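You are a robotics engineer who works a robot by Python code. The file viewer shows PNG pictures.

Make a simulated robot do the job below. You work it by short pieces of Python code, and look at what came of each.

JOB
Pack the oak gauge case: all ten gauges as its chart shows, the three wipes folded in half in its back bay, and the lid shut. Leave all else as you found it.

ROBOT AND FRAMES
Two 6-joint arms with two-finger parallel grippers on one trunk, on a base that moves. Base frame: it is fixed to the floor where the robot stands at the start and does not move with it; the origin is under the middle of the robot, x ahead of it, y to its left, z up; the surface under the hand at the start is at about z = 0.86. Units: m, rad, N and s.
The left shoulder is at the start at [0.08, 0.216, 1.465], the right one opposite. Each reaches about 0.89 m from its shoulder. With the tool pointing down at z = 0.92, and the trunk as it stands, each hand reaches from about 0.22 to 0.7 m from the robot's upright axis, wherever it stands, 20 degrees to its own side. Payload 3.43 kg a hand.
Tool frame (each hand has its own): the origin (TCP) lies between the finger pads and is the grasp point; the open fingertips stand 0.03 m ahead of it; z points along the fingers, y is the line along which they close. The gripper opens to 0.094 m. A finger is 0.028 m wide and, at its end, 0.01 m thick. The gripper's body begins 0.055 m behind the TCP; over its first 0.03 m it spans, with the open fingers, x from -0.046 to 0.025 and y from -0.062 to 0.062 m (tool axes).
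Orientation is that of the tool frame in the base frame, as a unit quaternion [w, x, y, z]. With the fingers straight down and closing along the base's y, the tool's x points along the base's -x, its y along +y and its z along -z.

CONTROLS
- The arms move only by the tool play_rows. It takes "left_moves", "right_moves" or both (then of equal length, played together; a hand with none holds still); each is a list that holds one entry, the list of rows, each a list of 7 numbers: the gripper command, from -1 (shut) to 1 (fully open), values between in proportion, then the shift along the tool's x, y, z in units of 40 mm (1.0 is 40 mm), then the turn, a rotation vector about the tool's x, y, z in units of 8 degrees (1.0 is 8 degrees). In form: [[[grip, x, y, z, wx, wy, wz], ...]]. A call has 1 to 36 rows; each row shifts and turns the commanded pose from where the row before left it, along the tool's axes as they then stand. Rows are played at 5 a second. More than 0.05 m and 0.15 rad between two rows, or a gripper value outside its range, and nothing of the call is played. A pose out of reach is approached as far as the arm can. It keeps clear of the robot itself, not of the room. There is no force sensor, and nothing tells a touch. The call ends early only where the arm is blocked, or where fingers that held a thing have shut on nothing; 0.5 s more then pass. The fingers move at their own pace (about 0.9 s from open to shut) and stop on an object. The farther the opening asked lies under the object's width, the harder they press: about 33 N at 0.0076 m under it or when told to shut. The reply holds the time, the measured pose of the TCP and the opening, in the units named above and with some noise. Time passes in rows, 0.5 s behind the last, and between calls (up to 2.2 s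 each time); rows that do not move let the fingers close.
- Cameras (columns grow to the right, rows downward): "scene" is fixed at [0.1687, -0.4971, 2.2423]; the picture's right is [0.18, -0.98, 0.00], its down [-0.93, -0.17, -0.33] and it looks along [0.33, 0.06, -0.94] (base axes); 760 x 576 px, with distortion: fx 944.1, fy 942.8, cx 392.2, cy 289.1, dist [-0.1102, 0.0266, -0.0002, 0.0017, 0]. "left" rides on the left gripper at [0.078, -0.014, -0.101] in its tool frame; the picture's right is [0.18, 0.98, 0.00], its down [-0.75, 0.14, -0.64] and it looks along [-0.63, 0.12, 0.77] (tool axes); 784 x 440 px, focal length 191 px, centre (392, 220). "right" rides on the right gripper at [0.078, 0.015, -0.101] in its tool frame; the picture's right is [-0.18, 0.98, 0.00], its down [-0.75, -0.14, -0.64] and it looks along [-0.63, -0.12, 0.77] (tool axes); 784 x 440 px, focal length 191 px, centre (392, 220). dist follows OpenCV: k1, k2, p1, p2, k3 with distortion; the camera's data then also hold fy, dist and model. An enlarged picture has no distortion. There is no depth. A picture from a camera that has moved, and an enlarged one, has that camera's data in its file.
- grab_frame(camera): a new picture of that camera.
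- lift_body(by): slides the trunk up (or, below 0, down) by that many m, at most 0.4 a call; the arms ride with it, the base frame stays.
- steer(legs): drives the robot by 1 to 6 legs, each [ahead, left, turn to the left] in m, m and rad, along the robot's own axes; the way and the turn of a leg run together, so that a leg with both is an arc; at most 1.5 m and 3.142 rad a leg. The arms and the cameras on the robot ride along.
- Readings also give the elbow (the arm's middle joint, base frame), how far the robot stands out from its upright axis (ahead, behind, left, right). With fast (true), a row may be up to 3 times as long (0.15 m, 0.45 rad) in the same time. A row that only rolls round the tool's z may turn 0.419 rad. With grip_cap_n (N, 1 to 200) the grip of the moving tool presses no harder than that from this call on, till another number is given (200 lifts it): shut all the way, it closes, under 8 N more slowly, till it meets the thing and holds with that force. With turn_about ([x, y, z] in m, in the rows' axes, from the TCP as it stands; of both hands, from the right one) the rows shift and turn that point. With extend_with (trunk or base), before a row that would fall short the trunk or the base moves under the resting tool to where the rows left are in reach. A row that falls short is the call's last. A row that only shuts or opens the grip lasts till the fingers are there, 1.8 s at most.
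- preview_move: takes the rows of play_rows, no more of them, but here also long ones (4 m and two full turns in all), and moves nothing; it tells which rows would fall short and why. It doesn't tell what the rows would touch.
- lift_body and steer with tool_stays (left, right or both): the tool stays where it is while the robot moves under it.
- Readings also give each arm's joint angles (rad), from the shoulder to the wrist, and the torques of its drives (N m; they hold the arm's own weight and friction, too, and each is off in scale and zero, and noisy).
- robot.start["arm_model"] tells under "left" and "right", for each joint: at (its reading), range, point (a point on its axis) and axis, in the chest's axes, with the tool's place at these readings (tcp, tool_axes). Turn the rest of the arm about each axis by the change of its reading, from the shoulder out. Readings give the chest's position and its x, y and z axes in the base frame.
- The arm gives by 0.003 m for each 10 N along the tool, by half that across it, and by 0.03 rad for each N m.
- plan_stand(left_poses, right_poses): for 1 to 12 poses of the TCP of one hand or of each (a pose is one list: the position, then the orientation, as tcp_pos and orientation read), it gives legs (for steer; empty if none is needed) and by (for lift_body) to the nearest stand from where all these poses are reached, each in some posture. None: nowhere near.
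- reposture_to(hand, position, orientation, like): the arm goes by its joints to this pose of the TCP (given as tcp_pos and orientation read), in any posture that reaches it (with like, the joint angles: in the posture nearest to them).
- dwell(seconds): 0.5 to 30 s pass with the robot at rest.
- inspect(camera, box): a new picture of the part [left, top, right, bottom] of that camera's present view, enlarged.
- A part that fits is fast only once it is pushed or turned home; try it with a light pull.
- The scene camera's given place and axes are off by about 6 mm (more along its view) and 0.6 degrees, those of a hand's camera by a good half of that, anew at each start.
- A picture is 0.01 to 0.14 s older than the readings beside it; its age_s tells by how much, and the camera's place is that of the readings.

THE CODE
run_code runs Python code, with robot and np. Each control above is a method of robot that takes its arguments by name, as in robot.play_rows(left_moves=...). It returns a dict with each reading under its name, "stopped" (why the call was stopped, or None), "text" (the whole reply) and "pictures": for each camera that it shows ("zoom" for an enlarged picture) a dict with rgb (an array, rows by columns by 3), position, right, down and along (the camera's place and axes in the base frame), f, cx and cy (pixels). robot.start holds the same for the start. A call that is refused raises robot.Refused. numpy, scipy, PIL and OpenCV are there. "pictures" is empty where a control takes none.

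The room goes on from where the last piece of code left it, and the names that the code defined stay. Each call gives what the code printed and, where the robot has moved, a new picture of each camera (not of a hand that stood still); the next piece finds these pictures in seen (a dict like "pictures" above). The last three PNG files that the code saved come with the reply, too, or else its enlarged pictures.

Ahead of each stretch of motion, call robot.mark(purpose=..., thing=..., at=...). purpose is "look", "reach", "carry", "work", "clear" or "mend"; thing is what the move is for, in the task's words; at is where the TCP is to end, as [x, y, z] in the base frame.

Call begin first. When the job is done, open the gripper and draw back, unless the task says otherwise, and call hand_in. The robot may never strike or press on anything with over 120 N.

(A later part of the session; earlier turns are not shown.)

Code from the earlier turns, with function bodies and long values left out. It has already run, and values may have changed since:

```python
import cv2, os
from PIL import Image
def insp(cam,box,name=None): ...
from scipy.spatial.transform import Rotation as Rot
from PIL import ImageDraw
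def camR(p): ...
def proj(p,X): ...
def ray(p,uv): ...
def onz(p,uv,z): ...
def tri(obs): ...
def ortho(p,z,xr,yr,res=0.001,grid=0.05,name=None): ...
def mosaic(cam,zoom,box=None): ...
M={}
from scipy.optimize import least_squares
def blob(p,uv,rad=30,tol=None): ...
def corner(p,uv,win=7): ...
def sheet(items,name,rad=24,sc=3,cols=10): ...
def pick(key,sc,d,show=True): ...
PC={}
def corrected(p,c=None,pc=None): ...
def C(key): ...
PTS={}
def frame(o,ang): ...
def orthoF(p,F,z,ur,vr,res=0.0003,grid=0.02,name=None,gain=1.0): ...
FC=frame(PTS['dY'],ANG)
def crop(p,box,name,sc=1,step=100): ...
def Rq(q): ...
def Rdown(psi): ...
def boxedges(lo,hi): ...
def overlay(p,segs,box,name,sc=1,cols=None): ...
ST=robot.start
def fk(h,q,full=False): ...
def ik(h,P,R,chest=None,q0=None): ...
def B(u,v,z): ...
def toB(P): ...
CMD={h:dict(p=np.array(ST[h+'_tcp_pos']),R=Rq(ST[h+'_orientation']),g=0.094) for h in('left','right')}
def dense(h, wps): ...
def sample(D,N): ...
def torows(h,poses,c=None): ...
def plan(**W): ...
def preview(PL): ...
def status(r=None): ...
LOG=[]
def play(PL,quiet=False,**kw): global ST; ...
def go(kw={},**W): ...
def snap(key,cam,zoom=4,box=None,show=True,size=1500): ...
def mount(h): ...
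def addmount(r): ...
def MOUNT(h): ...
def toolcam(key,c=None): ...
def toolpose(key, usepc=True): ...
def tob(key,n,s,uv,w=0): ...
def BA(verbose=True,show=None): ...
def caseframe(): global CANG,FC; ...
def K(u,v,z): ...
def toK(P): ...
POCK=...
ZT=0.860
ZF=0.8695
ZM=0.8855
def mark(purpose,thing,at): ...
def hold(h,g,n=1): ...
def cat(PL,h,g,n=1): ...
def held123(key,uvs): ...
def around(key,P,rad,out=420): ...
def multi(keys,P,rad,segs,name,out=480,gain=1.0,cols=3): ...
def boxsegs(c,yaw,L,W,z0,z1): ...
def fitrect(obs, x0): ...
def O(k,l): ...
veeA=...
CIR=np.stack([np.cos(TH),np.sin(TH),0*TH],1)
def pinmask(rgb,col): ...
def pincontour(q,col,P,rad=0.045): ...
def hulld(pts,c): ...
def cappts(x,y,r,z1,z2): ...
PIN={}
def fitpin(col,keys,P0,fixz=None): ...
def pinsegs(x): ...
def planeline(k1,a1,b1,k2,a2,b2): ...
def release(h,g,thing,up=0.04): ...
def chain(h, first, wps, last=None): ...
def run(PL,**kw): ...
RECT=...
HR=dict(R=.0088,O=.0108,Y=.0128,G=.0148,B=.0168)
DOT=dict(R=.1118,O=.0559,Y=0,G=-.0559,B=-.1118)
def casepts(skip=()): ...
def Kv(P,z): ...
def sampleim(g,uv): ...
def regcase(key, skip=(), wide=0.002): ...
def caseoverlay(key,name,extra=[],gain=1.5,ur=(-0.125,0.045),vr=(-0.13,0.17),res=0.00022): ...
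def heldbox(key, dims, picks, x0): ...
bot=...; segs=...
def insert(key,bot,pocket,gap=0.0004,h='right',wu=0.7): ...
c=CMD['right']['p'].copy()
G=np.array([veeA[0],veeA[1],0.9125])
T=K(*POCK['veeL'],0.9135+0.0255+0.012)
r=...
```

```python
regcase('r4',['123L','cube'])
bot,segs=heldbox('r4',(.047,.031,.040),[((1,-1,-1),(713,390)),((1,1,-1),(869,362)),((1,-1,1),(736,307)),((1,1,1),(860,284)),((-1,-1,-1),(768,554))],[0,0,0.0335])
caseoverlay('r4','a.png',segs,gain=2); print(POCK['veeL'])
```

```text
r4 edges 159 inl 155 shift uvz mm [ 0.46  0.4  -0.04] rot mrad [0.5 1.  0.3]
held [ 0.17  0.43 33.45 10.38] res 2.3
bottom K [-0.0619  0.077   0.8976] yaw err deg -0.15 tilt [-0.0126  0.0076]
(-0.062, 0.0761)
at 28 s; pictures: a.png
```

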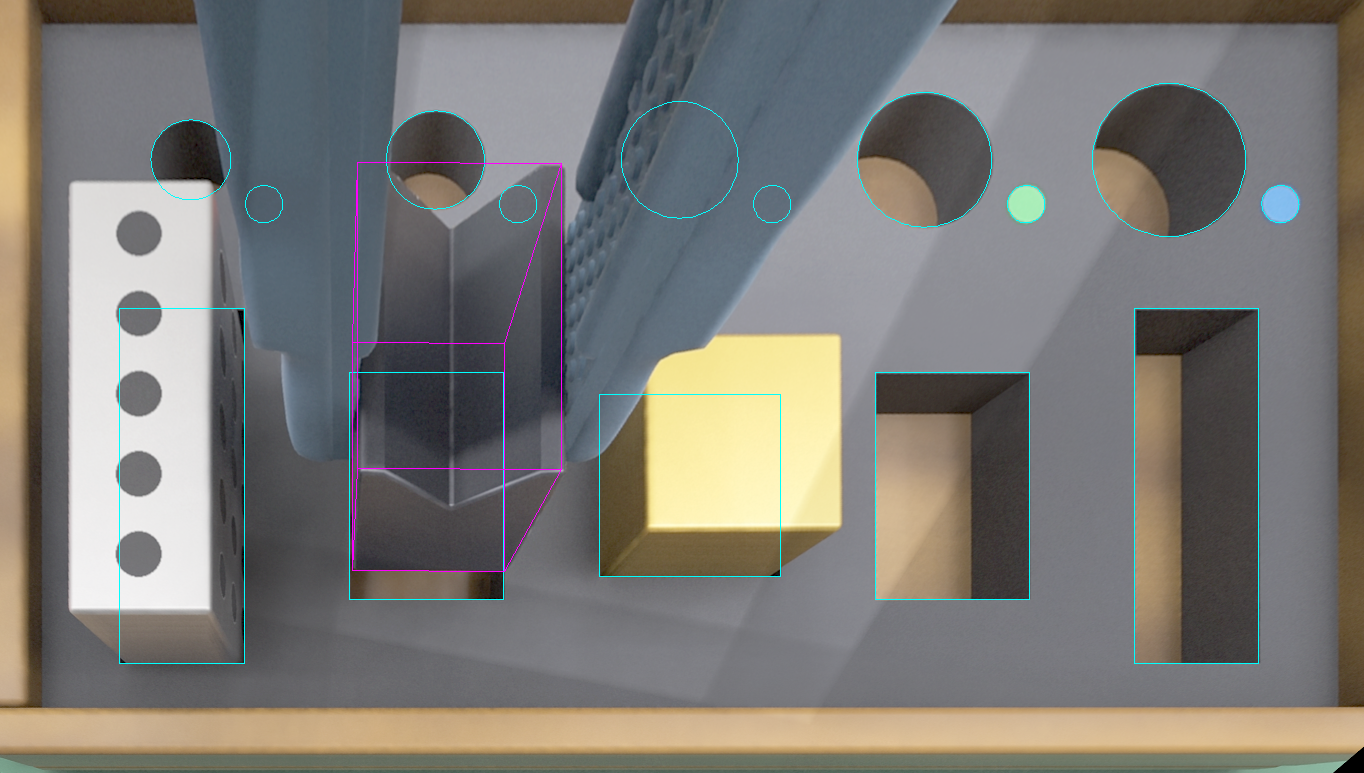

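```python
r=insert('r4',bot-FC[2]*0.0003,'veeL')
veeB=fitrect(O('s1',[((1,1),(83,209)),((1,-1),(116,178)),((-1,-1),(163,220)),((-1,1),(131,251))])+O('l0',[((1,1),(970,399)),((1,-1),(942,419)),((-1,-1),(916,386)),((-1,1),(945,366))]),[.7,.125,.9,1.0,.047,.03])
multi(['s1','l0','l1'],veeB[:3]-[0,0,.018],0.05,boxsegs(veeB,veeB[3],veeB[4],veeB[5],ZT,veeB[2]),'b.png',gain=1.6)
print(toB(veeB[:3]))
```

```text
corr uv [ 0.13 -0.71  0.  ] dz 0.0275
left B [0.2002 0.5001 0.9807] err mm [0.2 0.1 0.7] rot mrad [ 2. -3. -0.] open 0.0596 q [0.569, -0.026, 0.0, 1.979, 0.0, -1.948, -2.501]
right B [ 0.3789 -0.4     0.9237] err mm [ 0.  -0.1  0.2] rot mrad [ 0.  0. -1.] open 0.0318 q [1.143, -0.094, 0.0, 1.871, 0.0, -1.777, -0.777]
t 29.0 chest [0.0003, -0.0003, 1.4647] base [0.0018, 0.0003, 0.002] stopped None
[-0.55, 8.06, 0.32, 9.14, -0.08, -0.04, 0.08]
fit [0.7013 0.1323 0.9013 1.0188 0.0488 0.0296] 58.37434956326847 3.3
[0.6094 0.3715 0.9013]
at 29 s; pictures: scene, right, b.png
```

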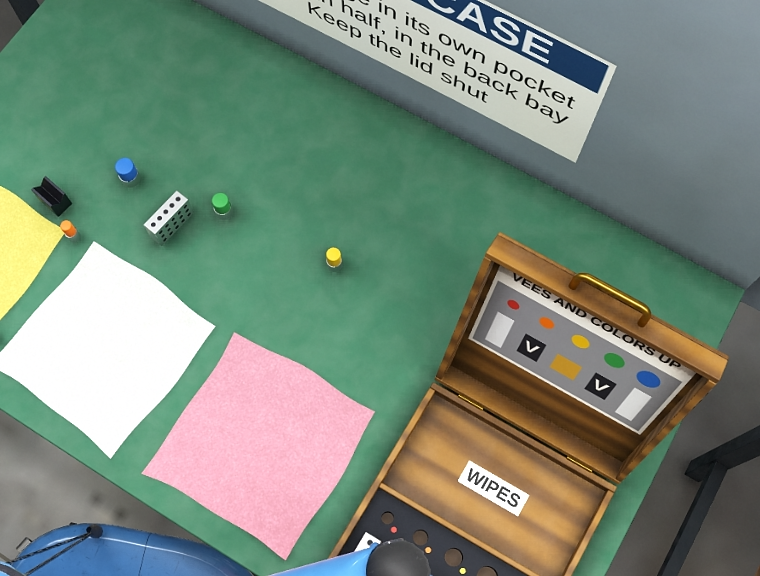

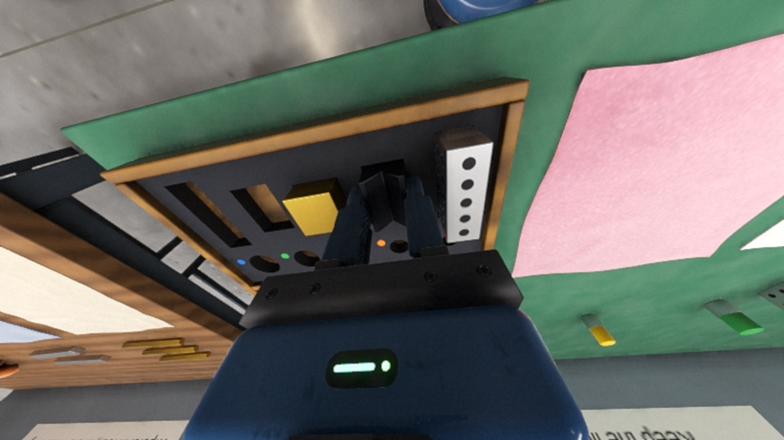

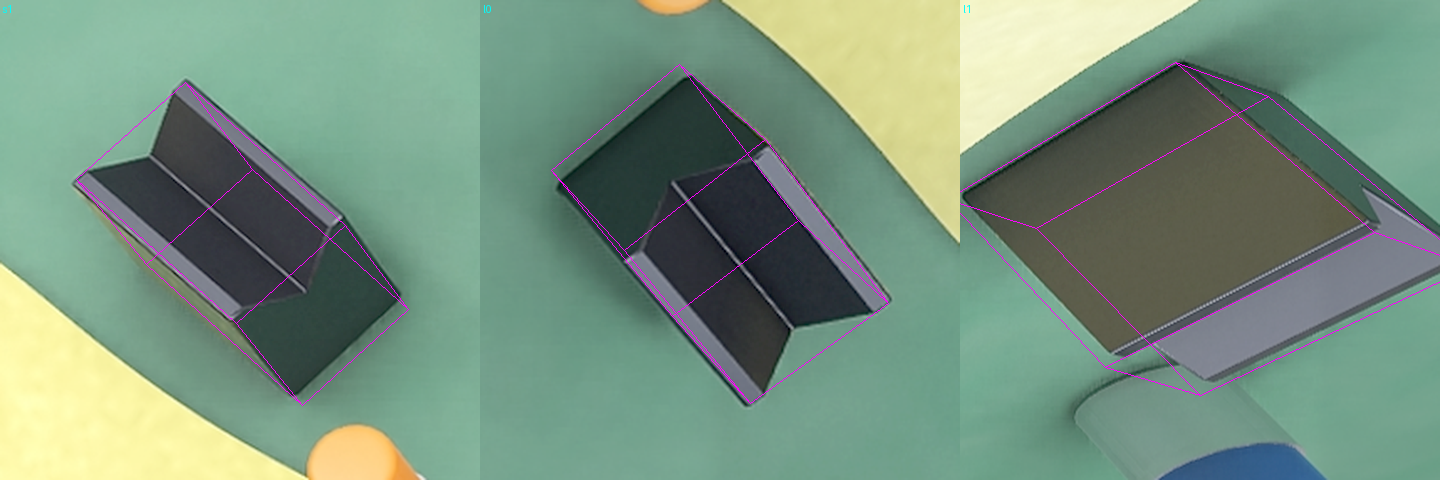

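```python
def cropobs(key,P,rad,l,out=480):
    box,sc=around(key,P,rad,out); return [(key,c_,np.array(uv)/sc+box[:2]) for c_,uv in l]
Pv=veeB[:3]-[0,0,.018]
veeB=fitrect(cropobs('s1',Pv,.05,[((1,1),(72,183)),((1,-1),(186,79)),((-1,-1),(343,216)),((-1,1),(232,322))])+cropobs('l0',Pv,.05,[((1,1),(412,300)),((1,-1),(268,406)),((-1,-1),(143,262)),((-1,1),(289,143))]),veeB)
for z in(.7,.8,.86,.95): print(z,toB(onz(C('l0'),np.array([[1480,342],[1190,524]])*2.1,z)))
ch=(np.array(ST['chest position'])+[0.135,0.06,0],np.eye(3))
d=PTS['B4']-PTS['B0']; psiB=np.arctan2(d[1],d[0]); print(np.degrees(psiB))
tests={'123B':(PTS['B2'][:2],.92,psiB),'veeB':(veeB[:2],.9125,veeB[3]),'123R':(K(*POCK['123R'],0)[:2],.99,CANG),'veeR':(K(*POCK['veeR'],0)[:2],.99,CANG)}
for n in PIN: tests[n]=(PIN[n][:2],.919,0.3); tests['p'+n]=(K(*POCK[n],0)[:2],.985,CANG)
for n,(xy,z,ps) in tests.items():
    q,e=ik('right',np.r_[xy,z],Rdown(ps),ch); print(n,q.round(2),round(e,4))
```

```text
fit [0.7028 0.1343 0.8988 1.0342 0.0476 0.0312] 59.25346577835078 0.7
0.7 [[0.211  1.0616 0.7   ]
 [0.5624 1.0839 0.7   ]]
0.8 [[0.2708 0.9005 0.8   ]
 [0.5648 0.9192 0.8   ]]
0.86 [[0.3068 0.8039 0.86  ]
 [0.5663 0.8204 0.86  ]]
0.95 [[0.3607 0.6589 0.95  ]
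 [0.5685 0.6721 0.95  ]]
-29.246234330285027
123B [-0.18  0.38  0.    1.25  0.   -1.63  0.7 ] 0.0
veeB [-0.54  0.7   0.    0.69  0.   -1.39 -0.5 ] 0.0
123R [ 1.69  0.47  0.    1.34 -0.   -1.8  -1.33] 0.0
veeR [ 1.66  0.32  0.    1.57 -0.   -1.88 -1.3 ] 0.0
Y [ 0.38  0.39  0.    1.23  0.   -1.62 -0.68] 0.0
pY [ 1.47  0.23  0.    1.67 -0.   -1.91 -1.1 ] 0.0
G [-0.02  0.47  0.    1.1   0.   -1.58 -0.28] 0.0
pG [ 1.52  0.37  0.    1.48 -0.   -1.84 -1.15] 0.0
B [-0.31  0.74  0.    0.63  0.   -1.37  0.01] 0.0
pB [ 1.56  0.51  0.    1.24 -0.   -1.76 -1.19] 0.0
O [-0.51  0.4   0.    1.21  0.   -1.62  0.21] 0.0
pO [ 1.4   0.11  0.    1.84 -0.   -1.94 -1.04] 0.0
R [-0.91  0.13  0.    1.6   0.   -1.73  0.61] 0.0
pR [ 1.32 -0.01  0.    1.98 -0.   -1.97 -0.96] 0.0
at 29 s; pictures: none, as the robot has not moved
```

```python
q=C('r0'); n=np.cross(ray(q,np.array([1228,667])*2.6133),ray(q,np.array([1500,583])*2.6133))
l=C('l0')
for uv in([1480,342],[1190,524]):
    d=ray(l,np.array(uv)*2.1); t=((q['position']-l['position'])@n)/(d@n); print(toB(l['position']+t*d))
```

```text
[0.3191 0.7707 0.8806]
[0.5666 0.8006 0.872 ]
at 29 s; pictures: none, as the robot has not moved
```

```python
def chestT(r): 
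    R=np.array(r['chest axes']).T; return np.array(r['chest position']),np.arctan2(R[1,0],R[0,0])
def rode(r):
    global ST
    (p0,a0),(p1,a1)=chestT(ST),chestT(r); Rz=Rot.from_euler('z',a1-a0).as_matrix()
    for h in CMD: CMD[h]=dict(p=p1+Rz@(CMD[h]['p']-p0),R=Rz@CMD[h]['R'],g=CMD[h]['g'])
    ST=r; LOG.append(r['text']); status()
c=CMD['right']['p'].copy()
mark('clear','vee block gauge',c+[0,0,0.06])
run(chain('right',hold('right',0.039),[dict(p=c+[0,0,0.062],v=0.18)]),quiet=True)
mark('reach','second 1-2-3 block gauge',np.r_[PTS['B2'][:2],0.92])
r=robot.steer(legs=[[0.135,0.06,0]]); print(r['text']); rode(r); print(r['pictures'].keys())
```

```text
t: 32.6
left_tcp_pos: [0.4961, 0.4536, 0.9819]
left_orientation: [0.0, 0.824, 0.567, 0.002]
left_opening: 0.0596
left_joint angles: [0.569, -0.024, 0.0, 1.977, -0.002, -1.951, -2.501]
left_joint torques: [2.06, 10.59, 2.12, 4.65, -0.38, 0.58, 0.09]
left_elbow: [0.238, 0.2891, 1.102]
right_tcp_pos: [0.342, -0.451, 0.9856]
right_orientation: [0.001, 0.184, 0.983, 0.001]
right_opening: 0.0388
right_joint angles: [1.145, -0.063, 0.0, 2.035, 0.0, -1.972, -0.778]
right_joint torques: [-0.8, 7.83, 0.28, 7.71, 0.0, 0.03, 0.08]
right_elbow: [0.218, -0.17, 1.101]
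trunk travel left (down, up): [-0.796, 0.044]
robot x, y, heading: [0.1335, 0.0582, -0.005]
stands out: [0.42, 0.39, 0.5, 0.56]
chest position: [0.1299, 0.0572, 1.4646]
chest axes: [[1.0, -0.0032, 0.0024], [0.0032, 1.0, 0.0011], [-0.0024, -0.0011, 1.0]]
left B [0.3039 0.5996 0.9819] err mm [1.4 0.4 1.9] rot mrad [ 2. -3. -1.] open 0.0596 q [0.569, -0.024, 0.0, 1.977, -0.002, -1.951, -2.501]
right B [ 0.4792 -0.3012  0.9856] err mm [0.7 0.4 0.1] rot mrad [ 2. -2. -2.] open 0.0388 q [1.145, -0.063, 0.0, 2.035, 0.0, -1.972, -0.778]
t 32.6 chest [0.1299, 0.0572, 1.4646] base [0.1335, 0.0582, -0.005] stopped None
dict_keys([])
at 33 s; pictures: scene, right, left
```

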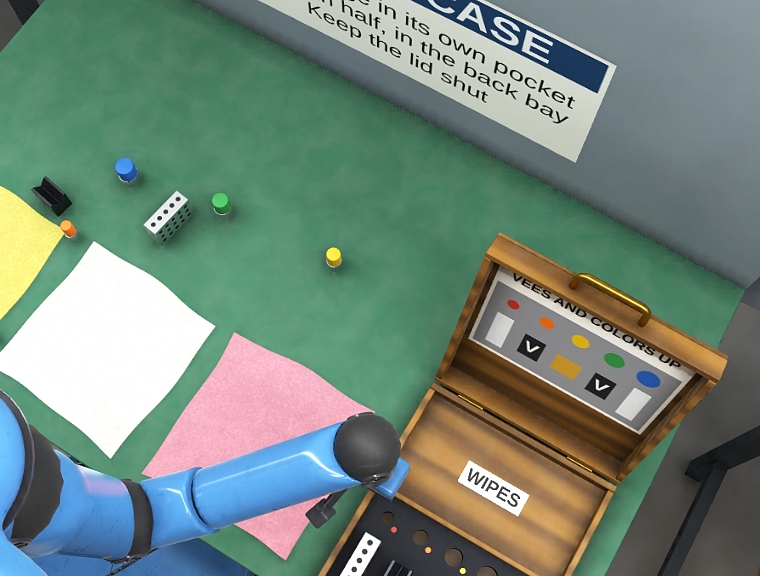

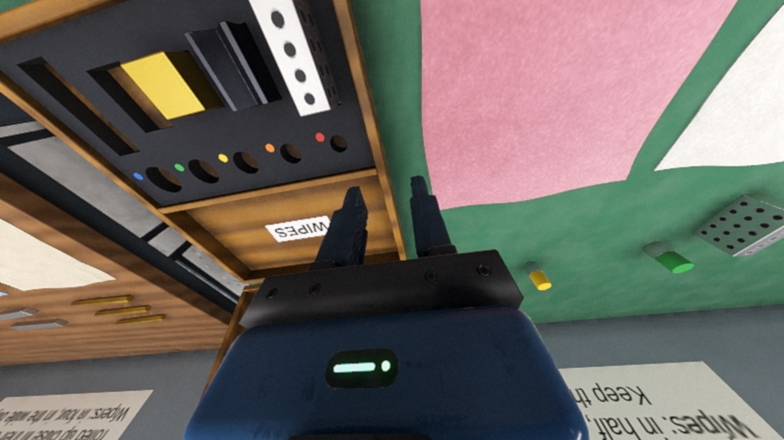

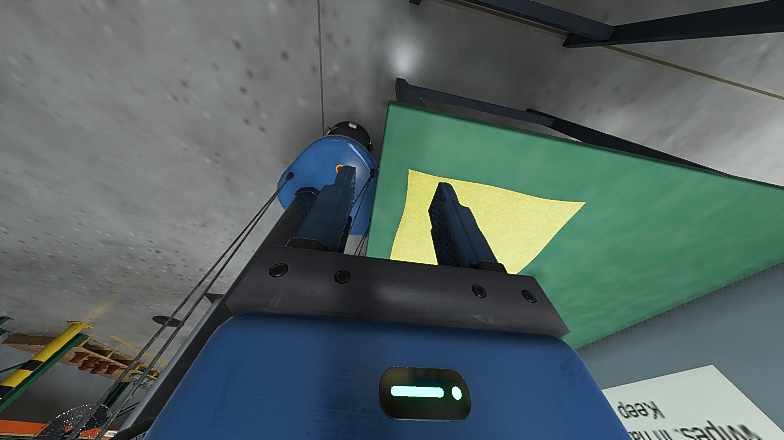

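```python
snap('r5','right',5,[0,0,784,290],show=False)
regcase('r5',['123L','cube','veeL'],wide=0.004); caseoverlay('r5','a.png')
q=corrected(M['r5'])
for n in('P2','P1','W2','Lnr','Lfr'):
    uv=proj(q,PTS[n][None])[0]; u2=corner(M['r5'],uv,9); print(n,uv.round(1),(u2-uv).round(1))
print(toK(toolpose('r5',False)[0]),toK(toolpose('r5')[0]))
```

```text
r5 (1450, 3920, 3) scale 2.6133333333333333
r5 edges 196 inl 195 shift uvz mm [-0.05  0.31  0.06] rot mrad [ 0.9  1.3 -0.4]
P2 [2175.7 1054.7] [-0. -0.]
P1 [3131.8  898.1] [-2.9  1. ]
W2 [3274.4  852.2] [-4.5  0.7]
Lnr [1326.9 1128.7] [-1.9  1.2]
Lfr [1391.8 1207.2] [-1.2  1.5]
[0.0381 0.1746 0.9855] [0.0379 0.175  0.9855]
at 33 s; pictures: a.png
```

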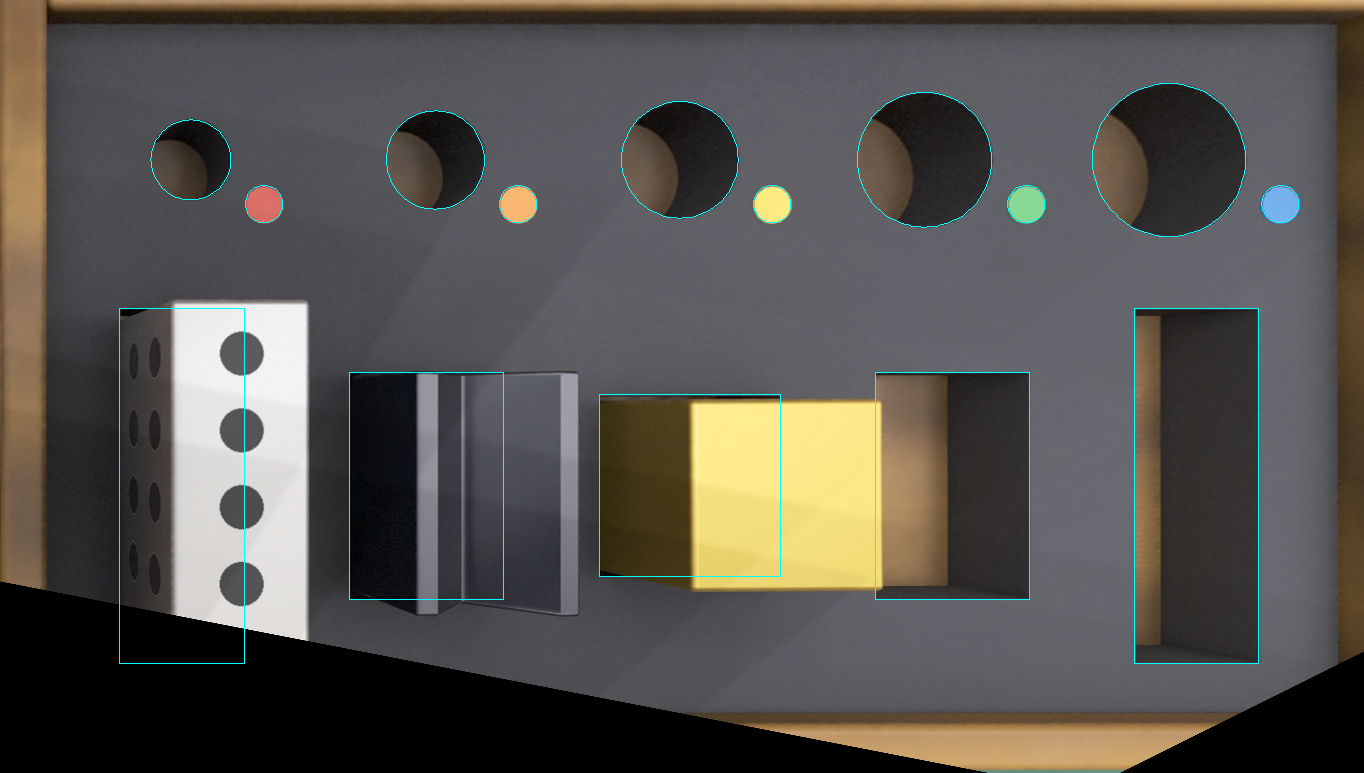

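```python
G=np.r_[PTS['B2'][:2],0.920]
r=run(plan(right=[dict(p=B(0.62,-0.08,0.99),b=0.1,g=0.046),dict(p=G+[0,0,0.06],R=Rdown(psiB),b=0.02),dict(p=G+[0,0,0.04])]))
snap('r6','right',5,[100,0,784,290])
```

```text
left B [0.3063 0.6021 0.9806] err mm [4.5 1.9 0.6] rot mrad [ 3. -1. -1.] open 0.0596 q [0.569, -0.024, 0.0, 1.977, -0.002, -1.951, -2.501]
right B [0.6772 0.1851 0.9592] err mm [ 3.5  0.1 -0.8] rot mrad [-2. -1.  1.] open 0.0468 q [-0.188, 0.398, 0.0, 1.349, -0.002, -1.747, 0.695]
t 36.5 chest [0.1342, 0.059, 1.4647] base [0.1291, 0.0595, -0.004] stopped None
r6 (1450, 3420, 3) scale 2.28
at 37 s; pictures: scene, right, left, r6.png
```

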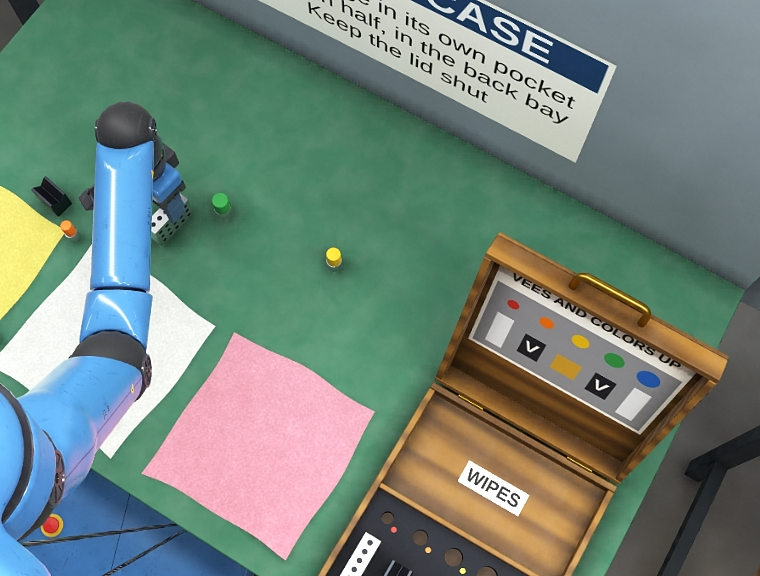

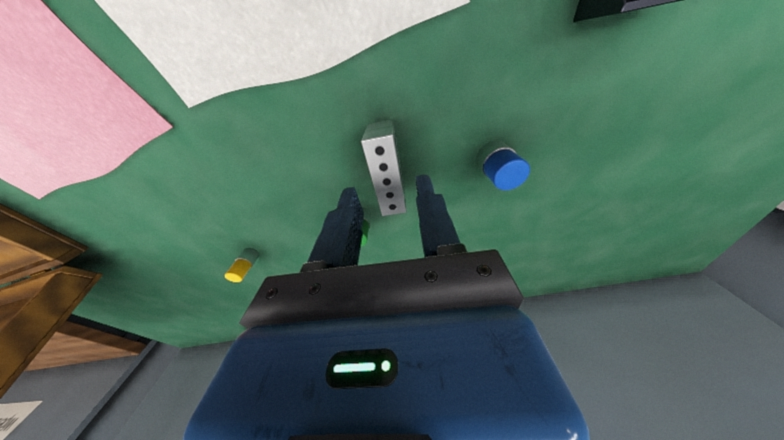

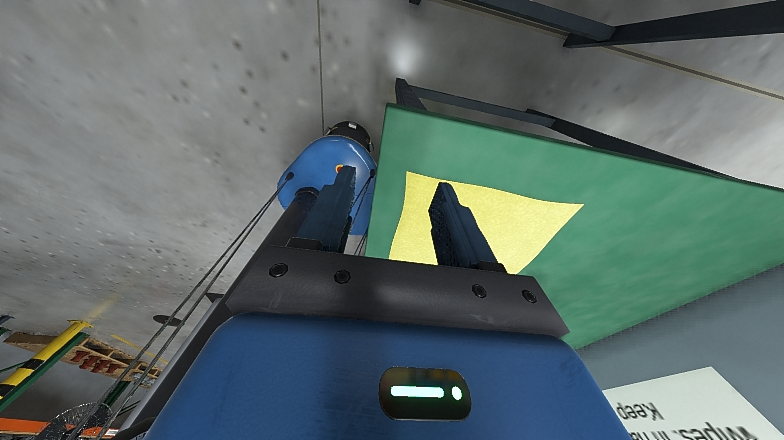

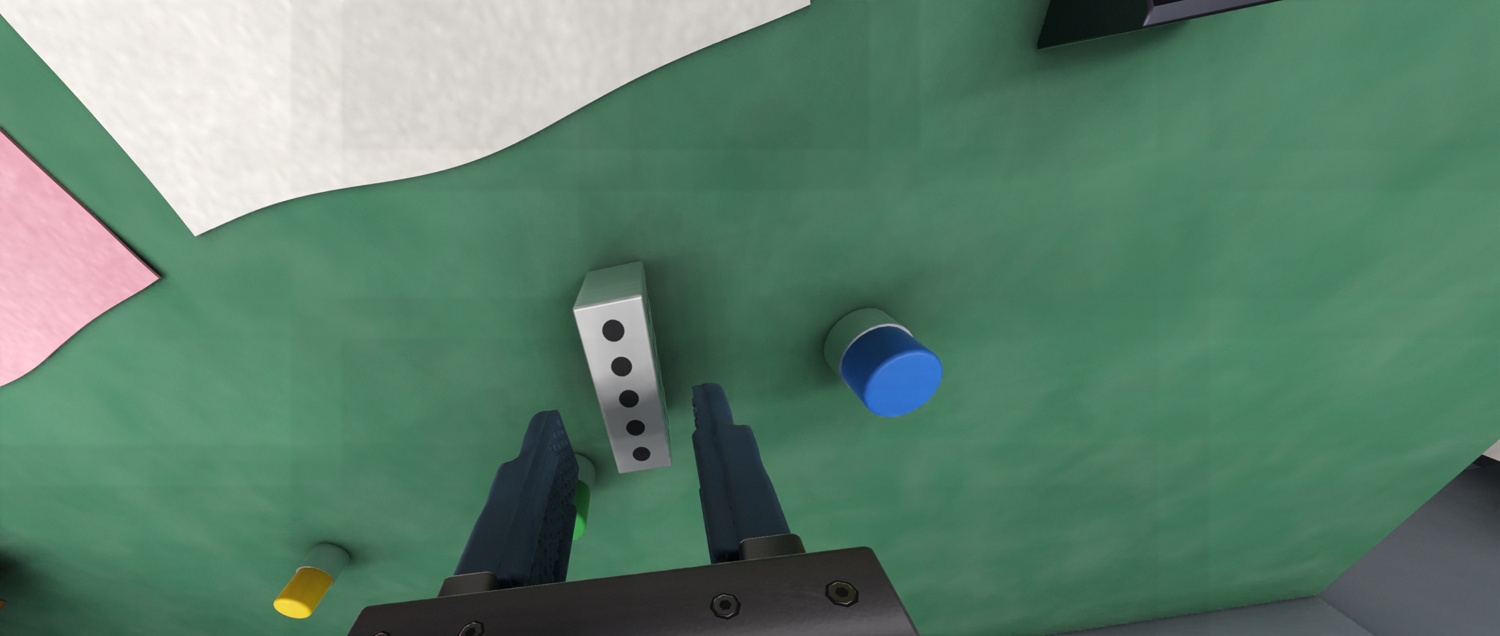

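```python
print(ST['chest axes'])
CMD['right']['p']=toolpose('r6',False)[0]-[0,0,0.0003]; CMD['left']['p']=np.array(ST['left_tcp_pos'])-[0.0002,0,0.0006]
sc=M['r6']['sc']; q=corrected(M['r6'])
dd=[onz(q,blob(M['r6'],np.array(uv)*sc,60,25),0.9105) for uv in((613,330),(629,399),(641,454))]
print(np.array(dd),PTS['B2'],np.degrees(np.arctan2(*(dd[2]-dd[0])[[1,0]])))
G=np.r_[dd[1][:2],0.920]
r=run(chain('right',[],[dict(p=G+[0,0,0.025],v=0.12,b=0.01),dict(p=G,v=0.12)],0.0))
assert 0.022<r['right_opening']<0.028
T=K(*POCK['123R'],0.920+0.0255+0.012)
mark('carry','second 1-2-3 block gauge',K(*POCK['123R'],0.93))
r=run(plan(right=[dict(p=G+[0,0,0.055],v=0.15,b=0.025),dict(p=B(0.61,-0.10,0.99),R=Rdown(CANG),b=0.12),dict(p=B(0.49,-0.47,0.995),b=0.1),dict(p=T+[0,0,0.03],b=0.015),dict(p=T,v=0.1)]))
snap('r7','right',5,[280,50,720,290],size=1400)
```

```text
[[1.0, -0.0031, -0.0001], [0.0031, 1.0, 0.0], [0.0001, 0.0, 1.0]]
[[ 0.6717 -0.0514  0.9105]
 [ 0.6962 -0.0651  0.9105]
 [ 0.7204 -0.0787  0.9105]] [ 0.6954 -0.0661  0.9107] -29.264269897940625
left B [0.3065 0.6021 0.9805] err mm [0.4 0.  0.5] rot mrad [ 3. -1. -1.] open 0.0596 q [0.569, -0.024, 0.0, 1.977, -0.002, -1.951, -2.501]
right B [0.6746 0.185  0.9204] err mm [ 0.3 -0.1  0.4] rot mrad [-2.  1.  1.] open 0.0252 q [-0.192, 0.391, 0.0, 1.239, -0.002, -1.632, 0.698]
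t 38.6 chest [0.1345, 0.059, 1.4647] base [0.1291, 0.0595, -0.004] stopped None
left B [0.3065 0.6014 0.9809] err mm [ 0.2 -0.7  0.9] rot mrad [ 3. -1. -1.] open 0.0596 q [0.569, -0.024, 0.0, 1.977, -0.002, -1.951, -2.501]
right B [ 0.3768 -0.5678  0.9591] err mm [-0.9  1.2  1.6] rot mrad [ 1.  4. -1.] open 0.0252 q [1.688, 0.45, 0.0, 1.269, -0.003, -1.719, -1.323]
t 44.3 chest [0.1343, 0.058, 1.4646] base [0.1291, 0.0595, -0.004] stopped None
r7 (1200, 2200, 3) scale 1.5714285714285714
at 44 s; pictures: scene, right, r7.png
```

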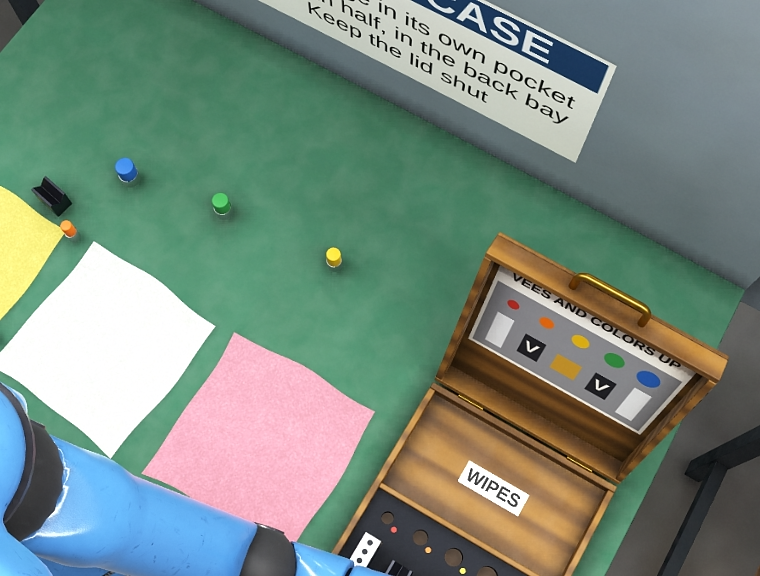

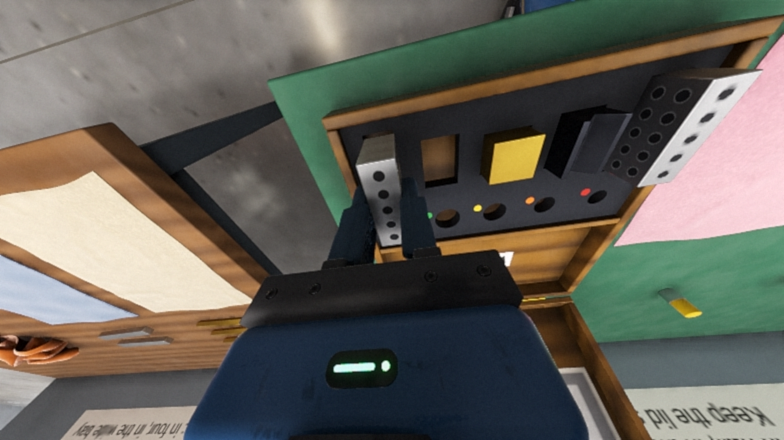

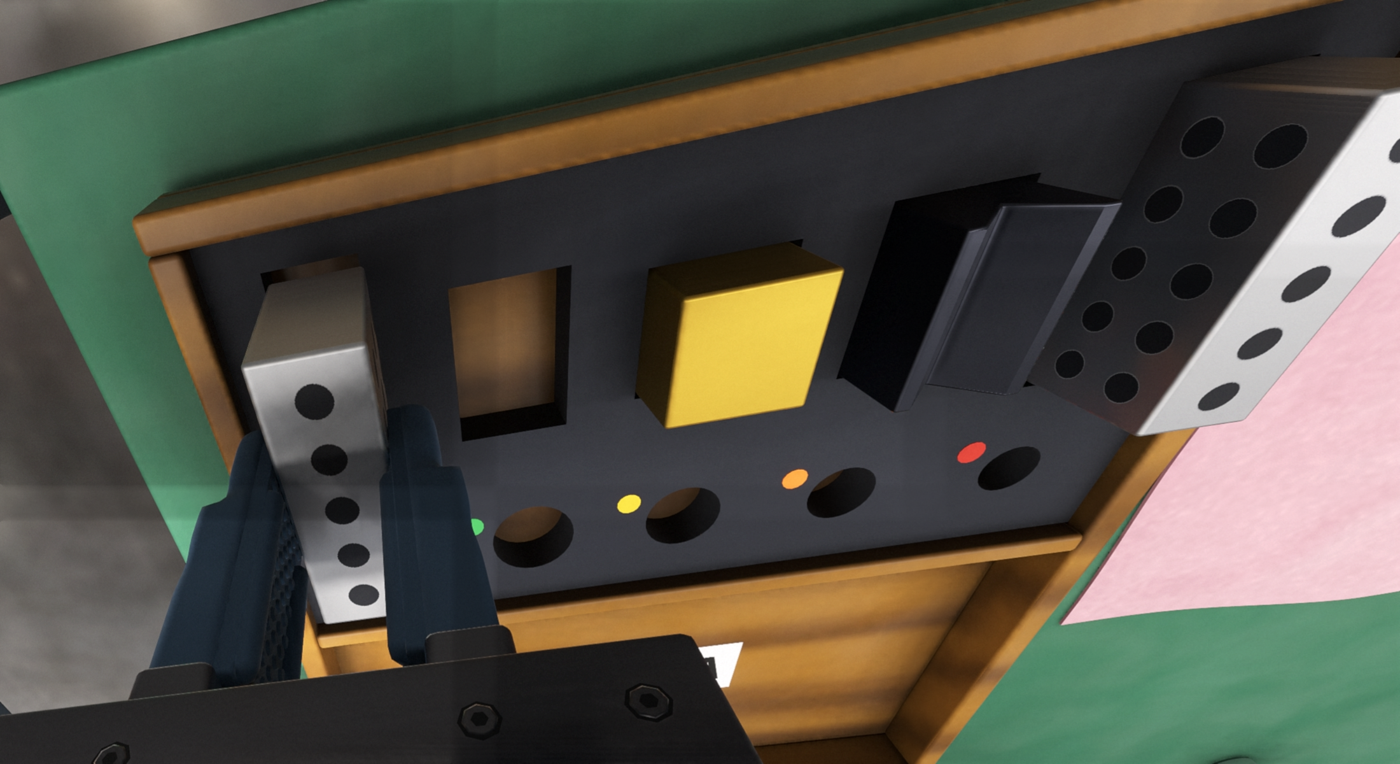

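```python
p0=M['r7']['position'].copy()
snap('r7','right',5,[280,50,720,290],show=False); print((M['r7']['position']-p0)*1000)
regcase('r7',['123L','cube','veeL'],wide=0.003)
sc=M['r7']['sc']=2200/1400
x,e=held123('r7',[np.array(p)*sc for p in[(314,402),(329,459),(342,510),(354,555),(364,595)]]); print(x*1000,e)
P,R=toolpose('r7'); bot=P+R@(x[:3]+[0,0,.05]); print('bottom',toK(bot),POCK['123R'],'yaw',np.degrees(np.arctan2(-R[1,0],-R[0,0])-CANG),'told-cmd',toB(toolpose('r7',False)[0]-CMD['right']['p'])*1000)
segs=[(P+R@(x[:3]+a),P+R@(x[:3]+b)) for a,b in boxedges([-.0375,-.0123,0],[.0375,.0123,.05])]
caseoverlay('r7','a.png',segs,gain=2)
```

```text
r7 (1200, 2200, 3) scale 1.4666666666666666
[0. 0. 0.]
r7 edges 163 inl 140 shift uvz mm [-0.28  1.22 -1.08] rot mrad [ 2.1 -5.8  0.2]
[-0.3106 -0.0792 10.508  -2.1012  2.6655] 0.49232970909747564
bottom [-0.0626 -0.0908  0.8979] (-0.062, -0.09334999999999999) yaw -0.2073582529883497 told-cmd [-1.3248  0.9456  1.5736]
at 44 s; pictures: a.png
```

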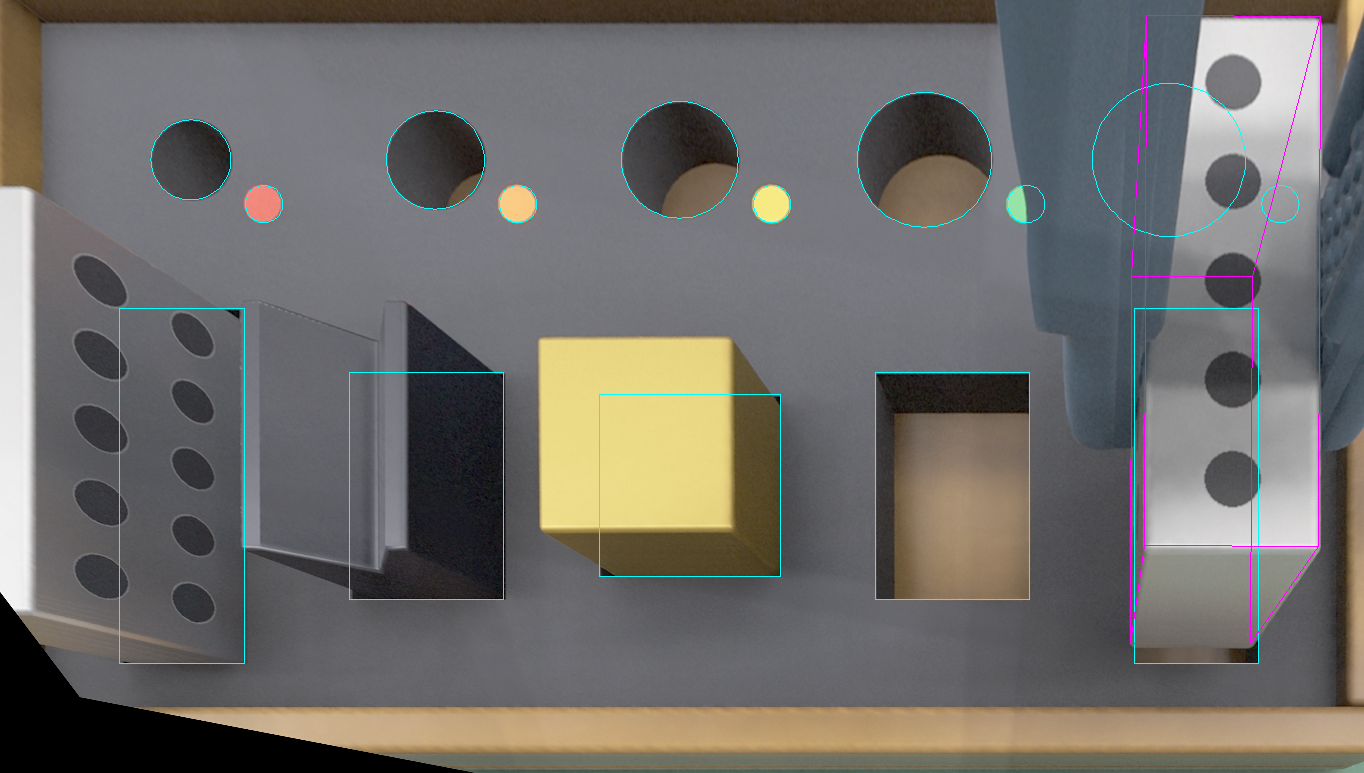

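```python
c=CMD['right']['p'].copy(); d=K(*POCK['123R'],0)-bot; d[2]=-0.008
r=run(plan(right=[dict(p=c+d,R=Rot.from_euler('z',0.003).as_matrix()@CMD['right']['R'],v=0.06)]))
snap('r8','right',5,[280,50,720,290],show=False)
regcase('r8',['123L','cube','veeL'],wide=0.003)
P,R=toolpose('r8'); bot=P+R@(x[:3]+[0,0,.05]); print('bottom',toK(bot),POCK['123R'],'yaw',np.degrees(np.arctan2(-R[1,0],-R[0,0])-CANG),'told-cmd',toB(toolpose('r8',False)[0]-CMD['right']['p'])*1000)
segs=[(P+R@(x[:3]+a),P+R@(x[:3]+b)) for a,b in boxedges([-.0375,-.0123,0],[.0375,.0123,.05])]
caseoverlay('r8','a.png',segs,gain=2)
```

```text
left B [0.3066 0.6012 0.981 ] err mm [ 0.2 -0.9  1. ] rot mrad [ 3. -1. -1.] open 0.0596 q [0.569, -0.024, 0.0, 1.977, -0.002, -1.951, -2.501]
right B [ 0.378  -0.5701  0.9503] err mm [-0.3  1.3  0.8] rot mrad [ 3.  4. -6.] open 0.0252 q [1.686, 0.457, 0.0, 1.23, -0.003, -1.689, -1.321]
t 44.9 chest [0.1343, 0.0576, 1.4646] base [0.1291, 0.0595, -0.004] stopped None
r8 (1200, 2200, 3) scale 1.4666666666666666
r8 edges 165 inl 142 shift uvz mm [-0.23  1.26 -0.95] rot mrad [ 1.5 -6.1  0.5]
bottom [-0.0614 -0.0931  0.8894] (-0.062, -0.09334999999999999) yaw -0.18495588723567824 told-cmd [-0.795   1.2216  0.8382]
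at 45 s; pictures: scene, right, a.png
```

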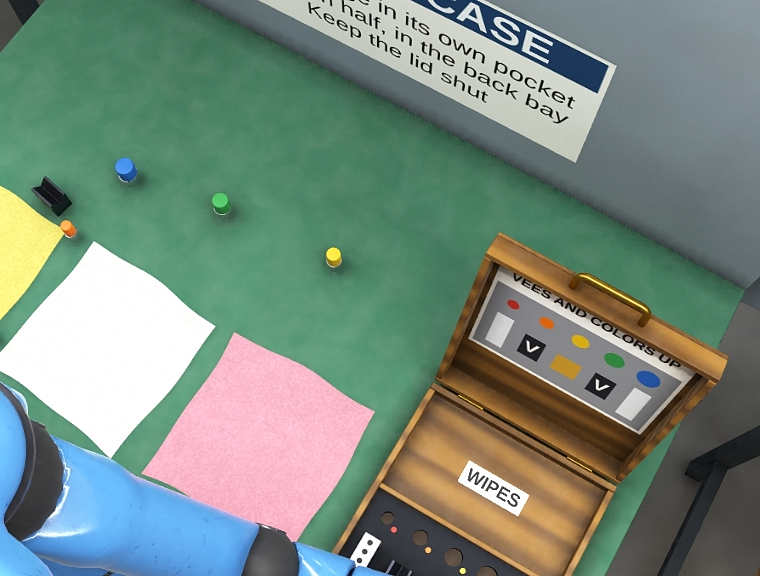

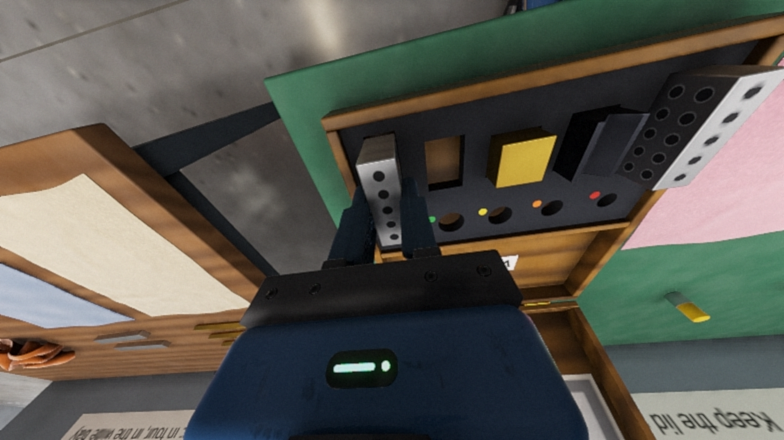

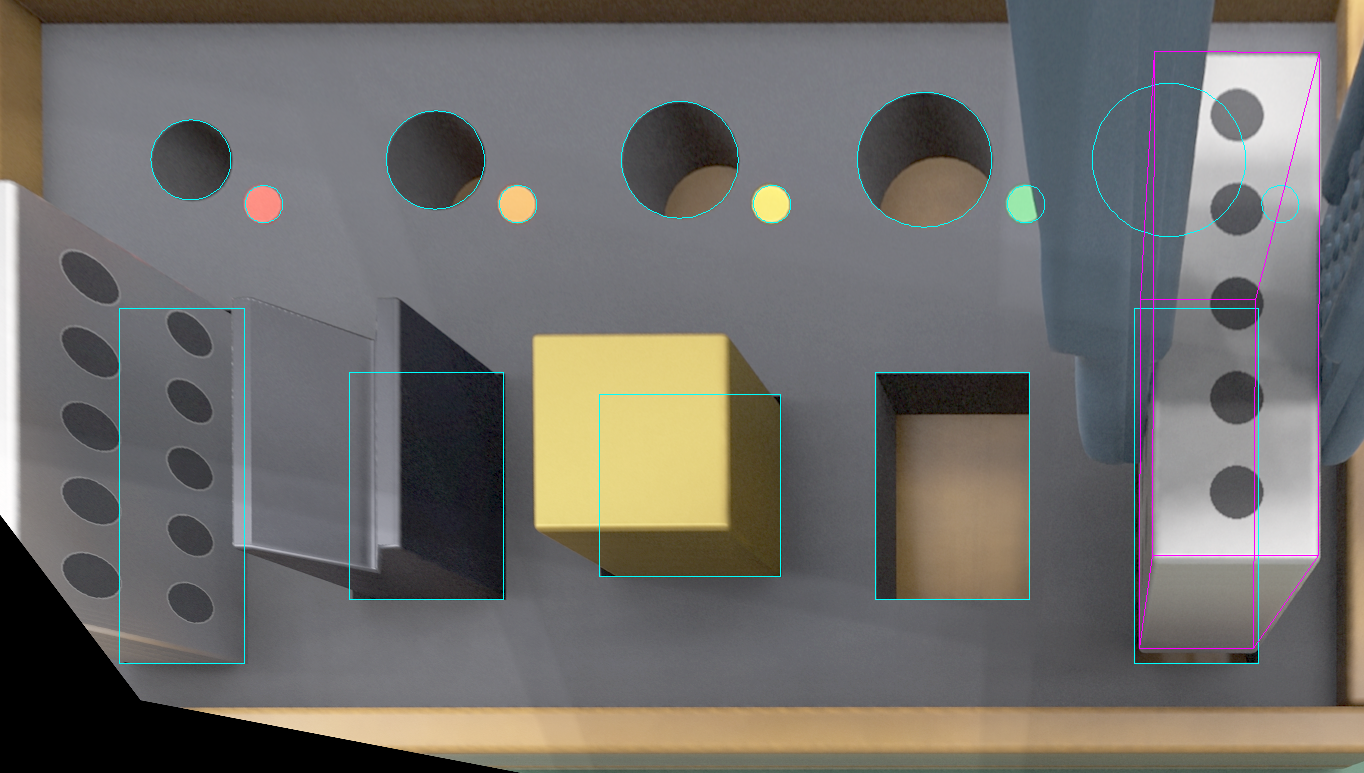

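```python
c=CMD['right']['p'].copy()
r=run(plan(right=[dict(p=c+[0,0,-0.0195],v=0.05)])); print(r['right_joint torques'])
snap('g5','right',5,[300,90,460,270],size=600)
off=np.array([M['g5']['cx']-M['r7']['cx'],M['g5']['cy']-M['r7']['cy']])
x2,e=held123('g5',[np.array(p)*2200/1400+off for p in[(314,402),(329,459),(342,510),(354,555),(364,595)]]); print(x2*1000,e)
fitpin('B',['s1','l0','l1','r0','r6'],PIN['B'])
```

```text
left B [0.3065 0.6014 0.9809] err mm [ 0.2 -0.7  0.9] rot mrad [ 3. -1. -1.] open 0.0596 q [0.569, -0.024, 0.0, 1.977, -0.002, -1.951, -2.501]
right B [ 0.3778 -0.5697  0.9314] err mm [-0.3  1.8  1.4] rot mrad [ 3.  4. -6.] open 0.0252 q [1.686, 0.459, 0.0, 1.168, -0.003, -1.628, -1.321]
t 45.8 chest [0.1342, 0.058, 1.4646] base [0.1291, 0.0595, -0.004] stopped None
[-0.97, 19.76, 0.33, 9.98, -0.15, 0.07, 0.11]
g5 (900, 800, 3) scale 1.3333333333333333
[-0.0349 -0.0065 10.1068 -1.5516 -2.0893] 0.4563464206271419
B [0.7633 0.0214 0.0147 0.8818 0.9077] B [0.7065 0.2896] med res 0.44
at 46 s; pictures: scene, right, g5.png
```

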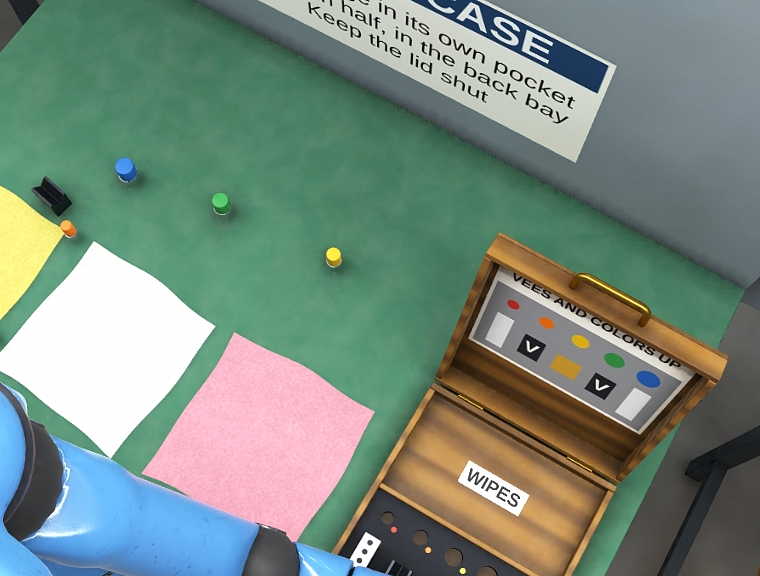

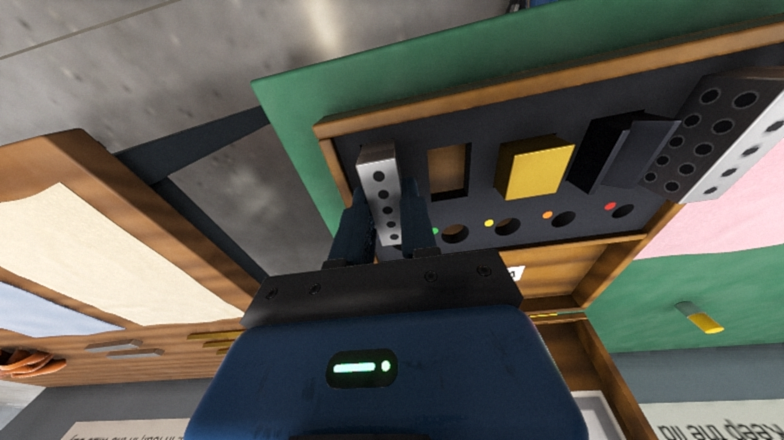

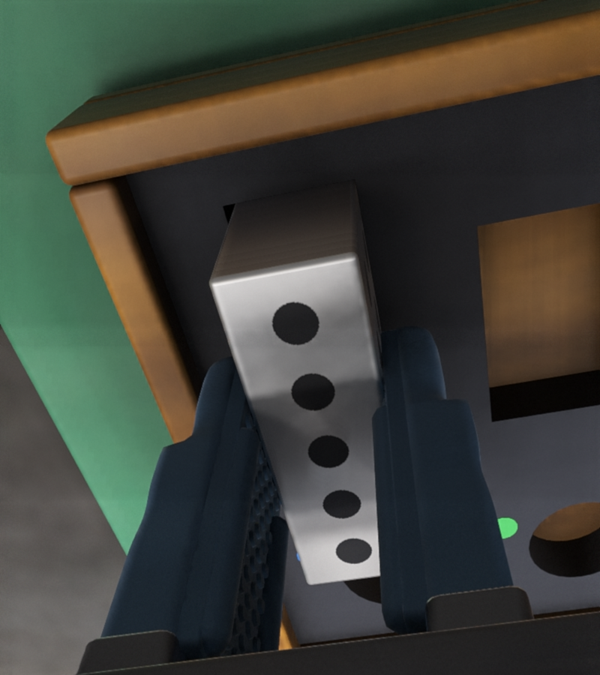

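```python
c=CMD['right']['p'].copy()
G=np.array([veeB[0],veeB[1],0.9125])
mark('clear','second 1-2-3 block gauge',c+[0,0,0.04])
run({'right':hold('right',0.036)},quiet=True)
mark('reach','second vee block gauge',G)
r=run(chain('right',[],[dict(p=c+[0,0,0.052],v=0.18,b=0.022),dict(p=B(0.52,-0.38,0.985),R=Rdown(CANG+0.15),g=0.05,b=0.1),dict(p=B(0.61,0.0,0.985),R=Rdown(0.35),b=0.15),dict(p=G+[0,0,0.06],R=Rdown(veeB[3]),b=0.02),dict(p=G+[0,0,0.03],v=0.12)]))
snap('r9','right',5,[60,0,784,290])
```

```text
left B [0.3065 0.6019 0.9806] err mm [ 0.3 -0.2  0.6] rot mrad [ 3. -1. -1.] open 0.0596 q [0.569, -0.024, 0.0, 1.977, -0.002, -1.951, -2.501]
right B [0.6102 0.3747 0.9445] err mm [0.4 0.8 2. ] rot mrad [-4. -0. -3.] open 0.0492 q [-0.543, 0.675, 0.0, 0.836, -0.003, -1.513, -0.492]
t 52.4 chest [0.1343, 0.0589, 1.4646] base [0.1291, 0.0594, -0.004] stopped None
r9 (1450, 3620, 3) scale 2.4133333333333336
at 52 s; pictures: scene, right, r9.png
```

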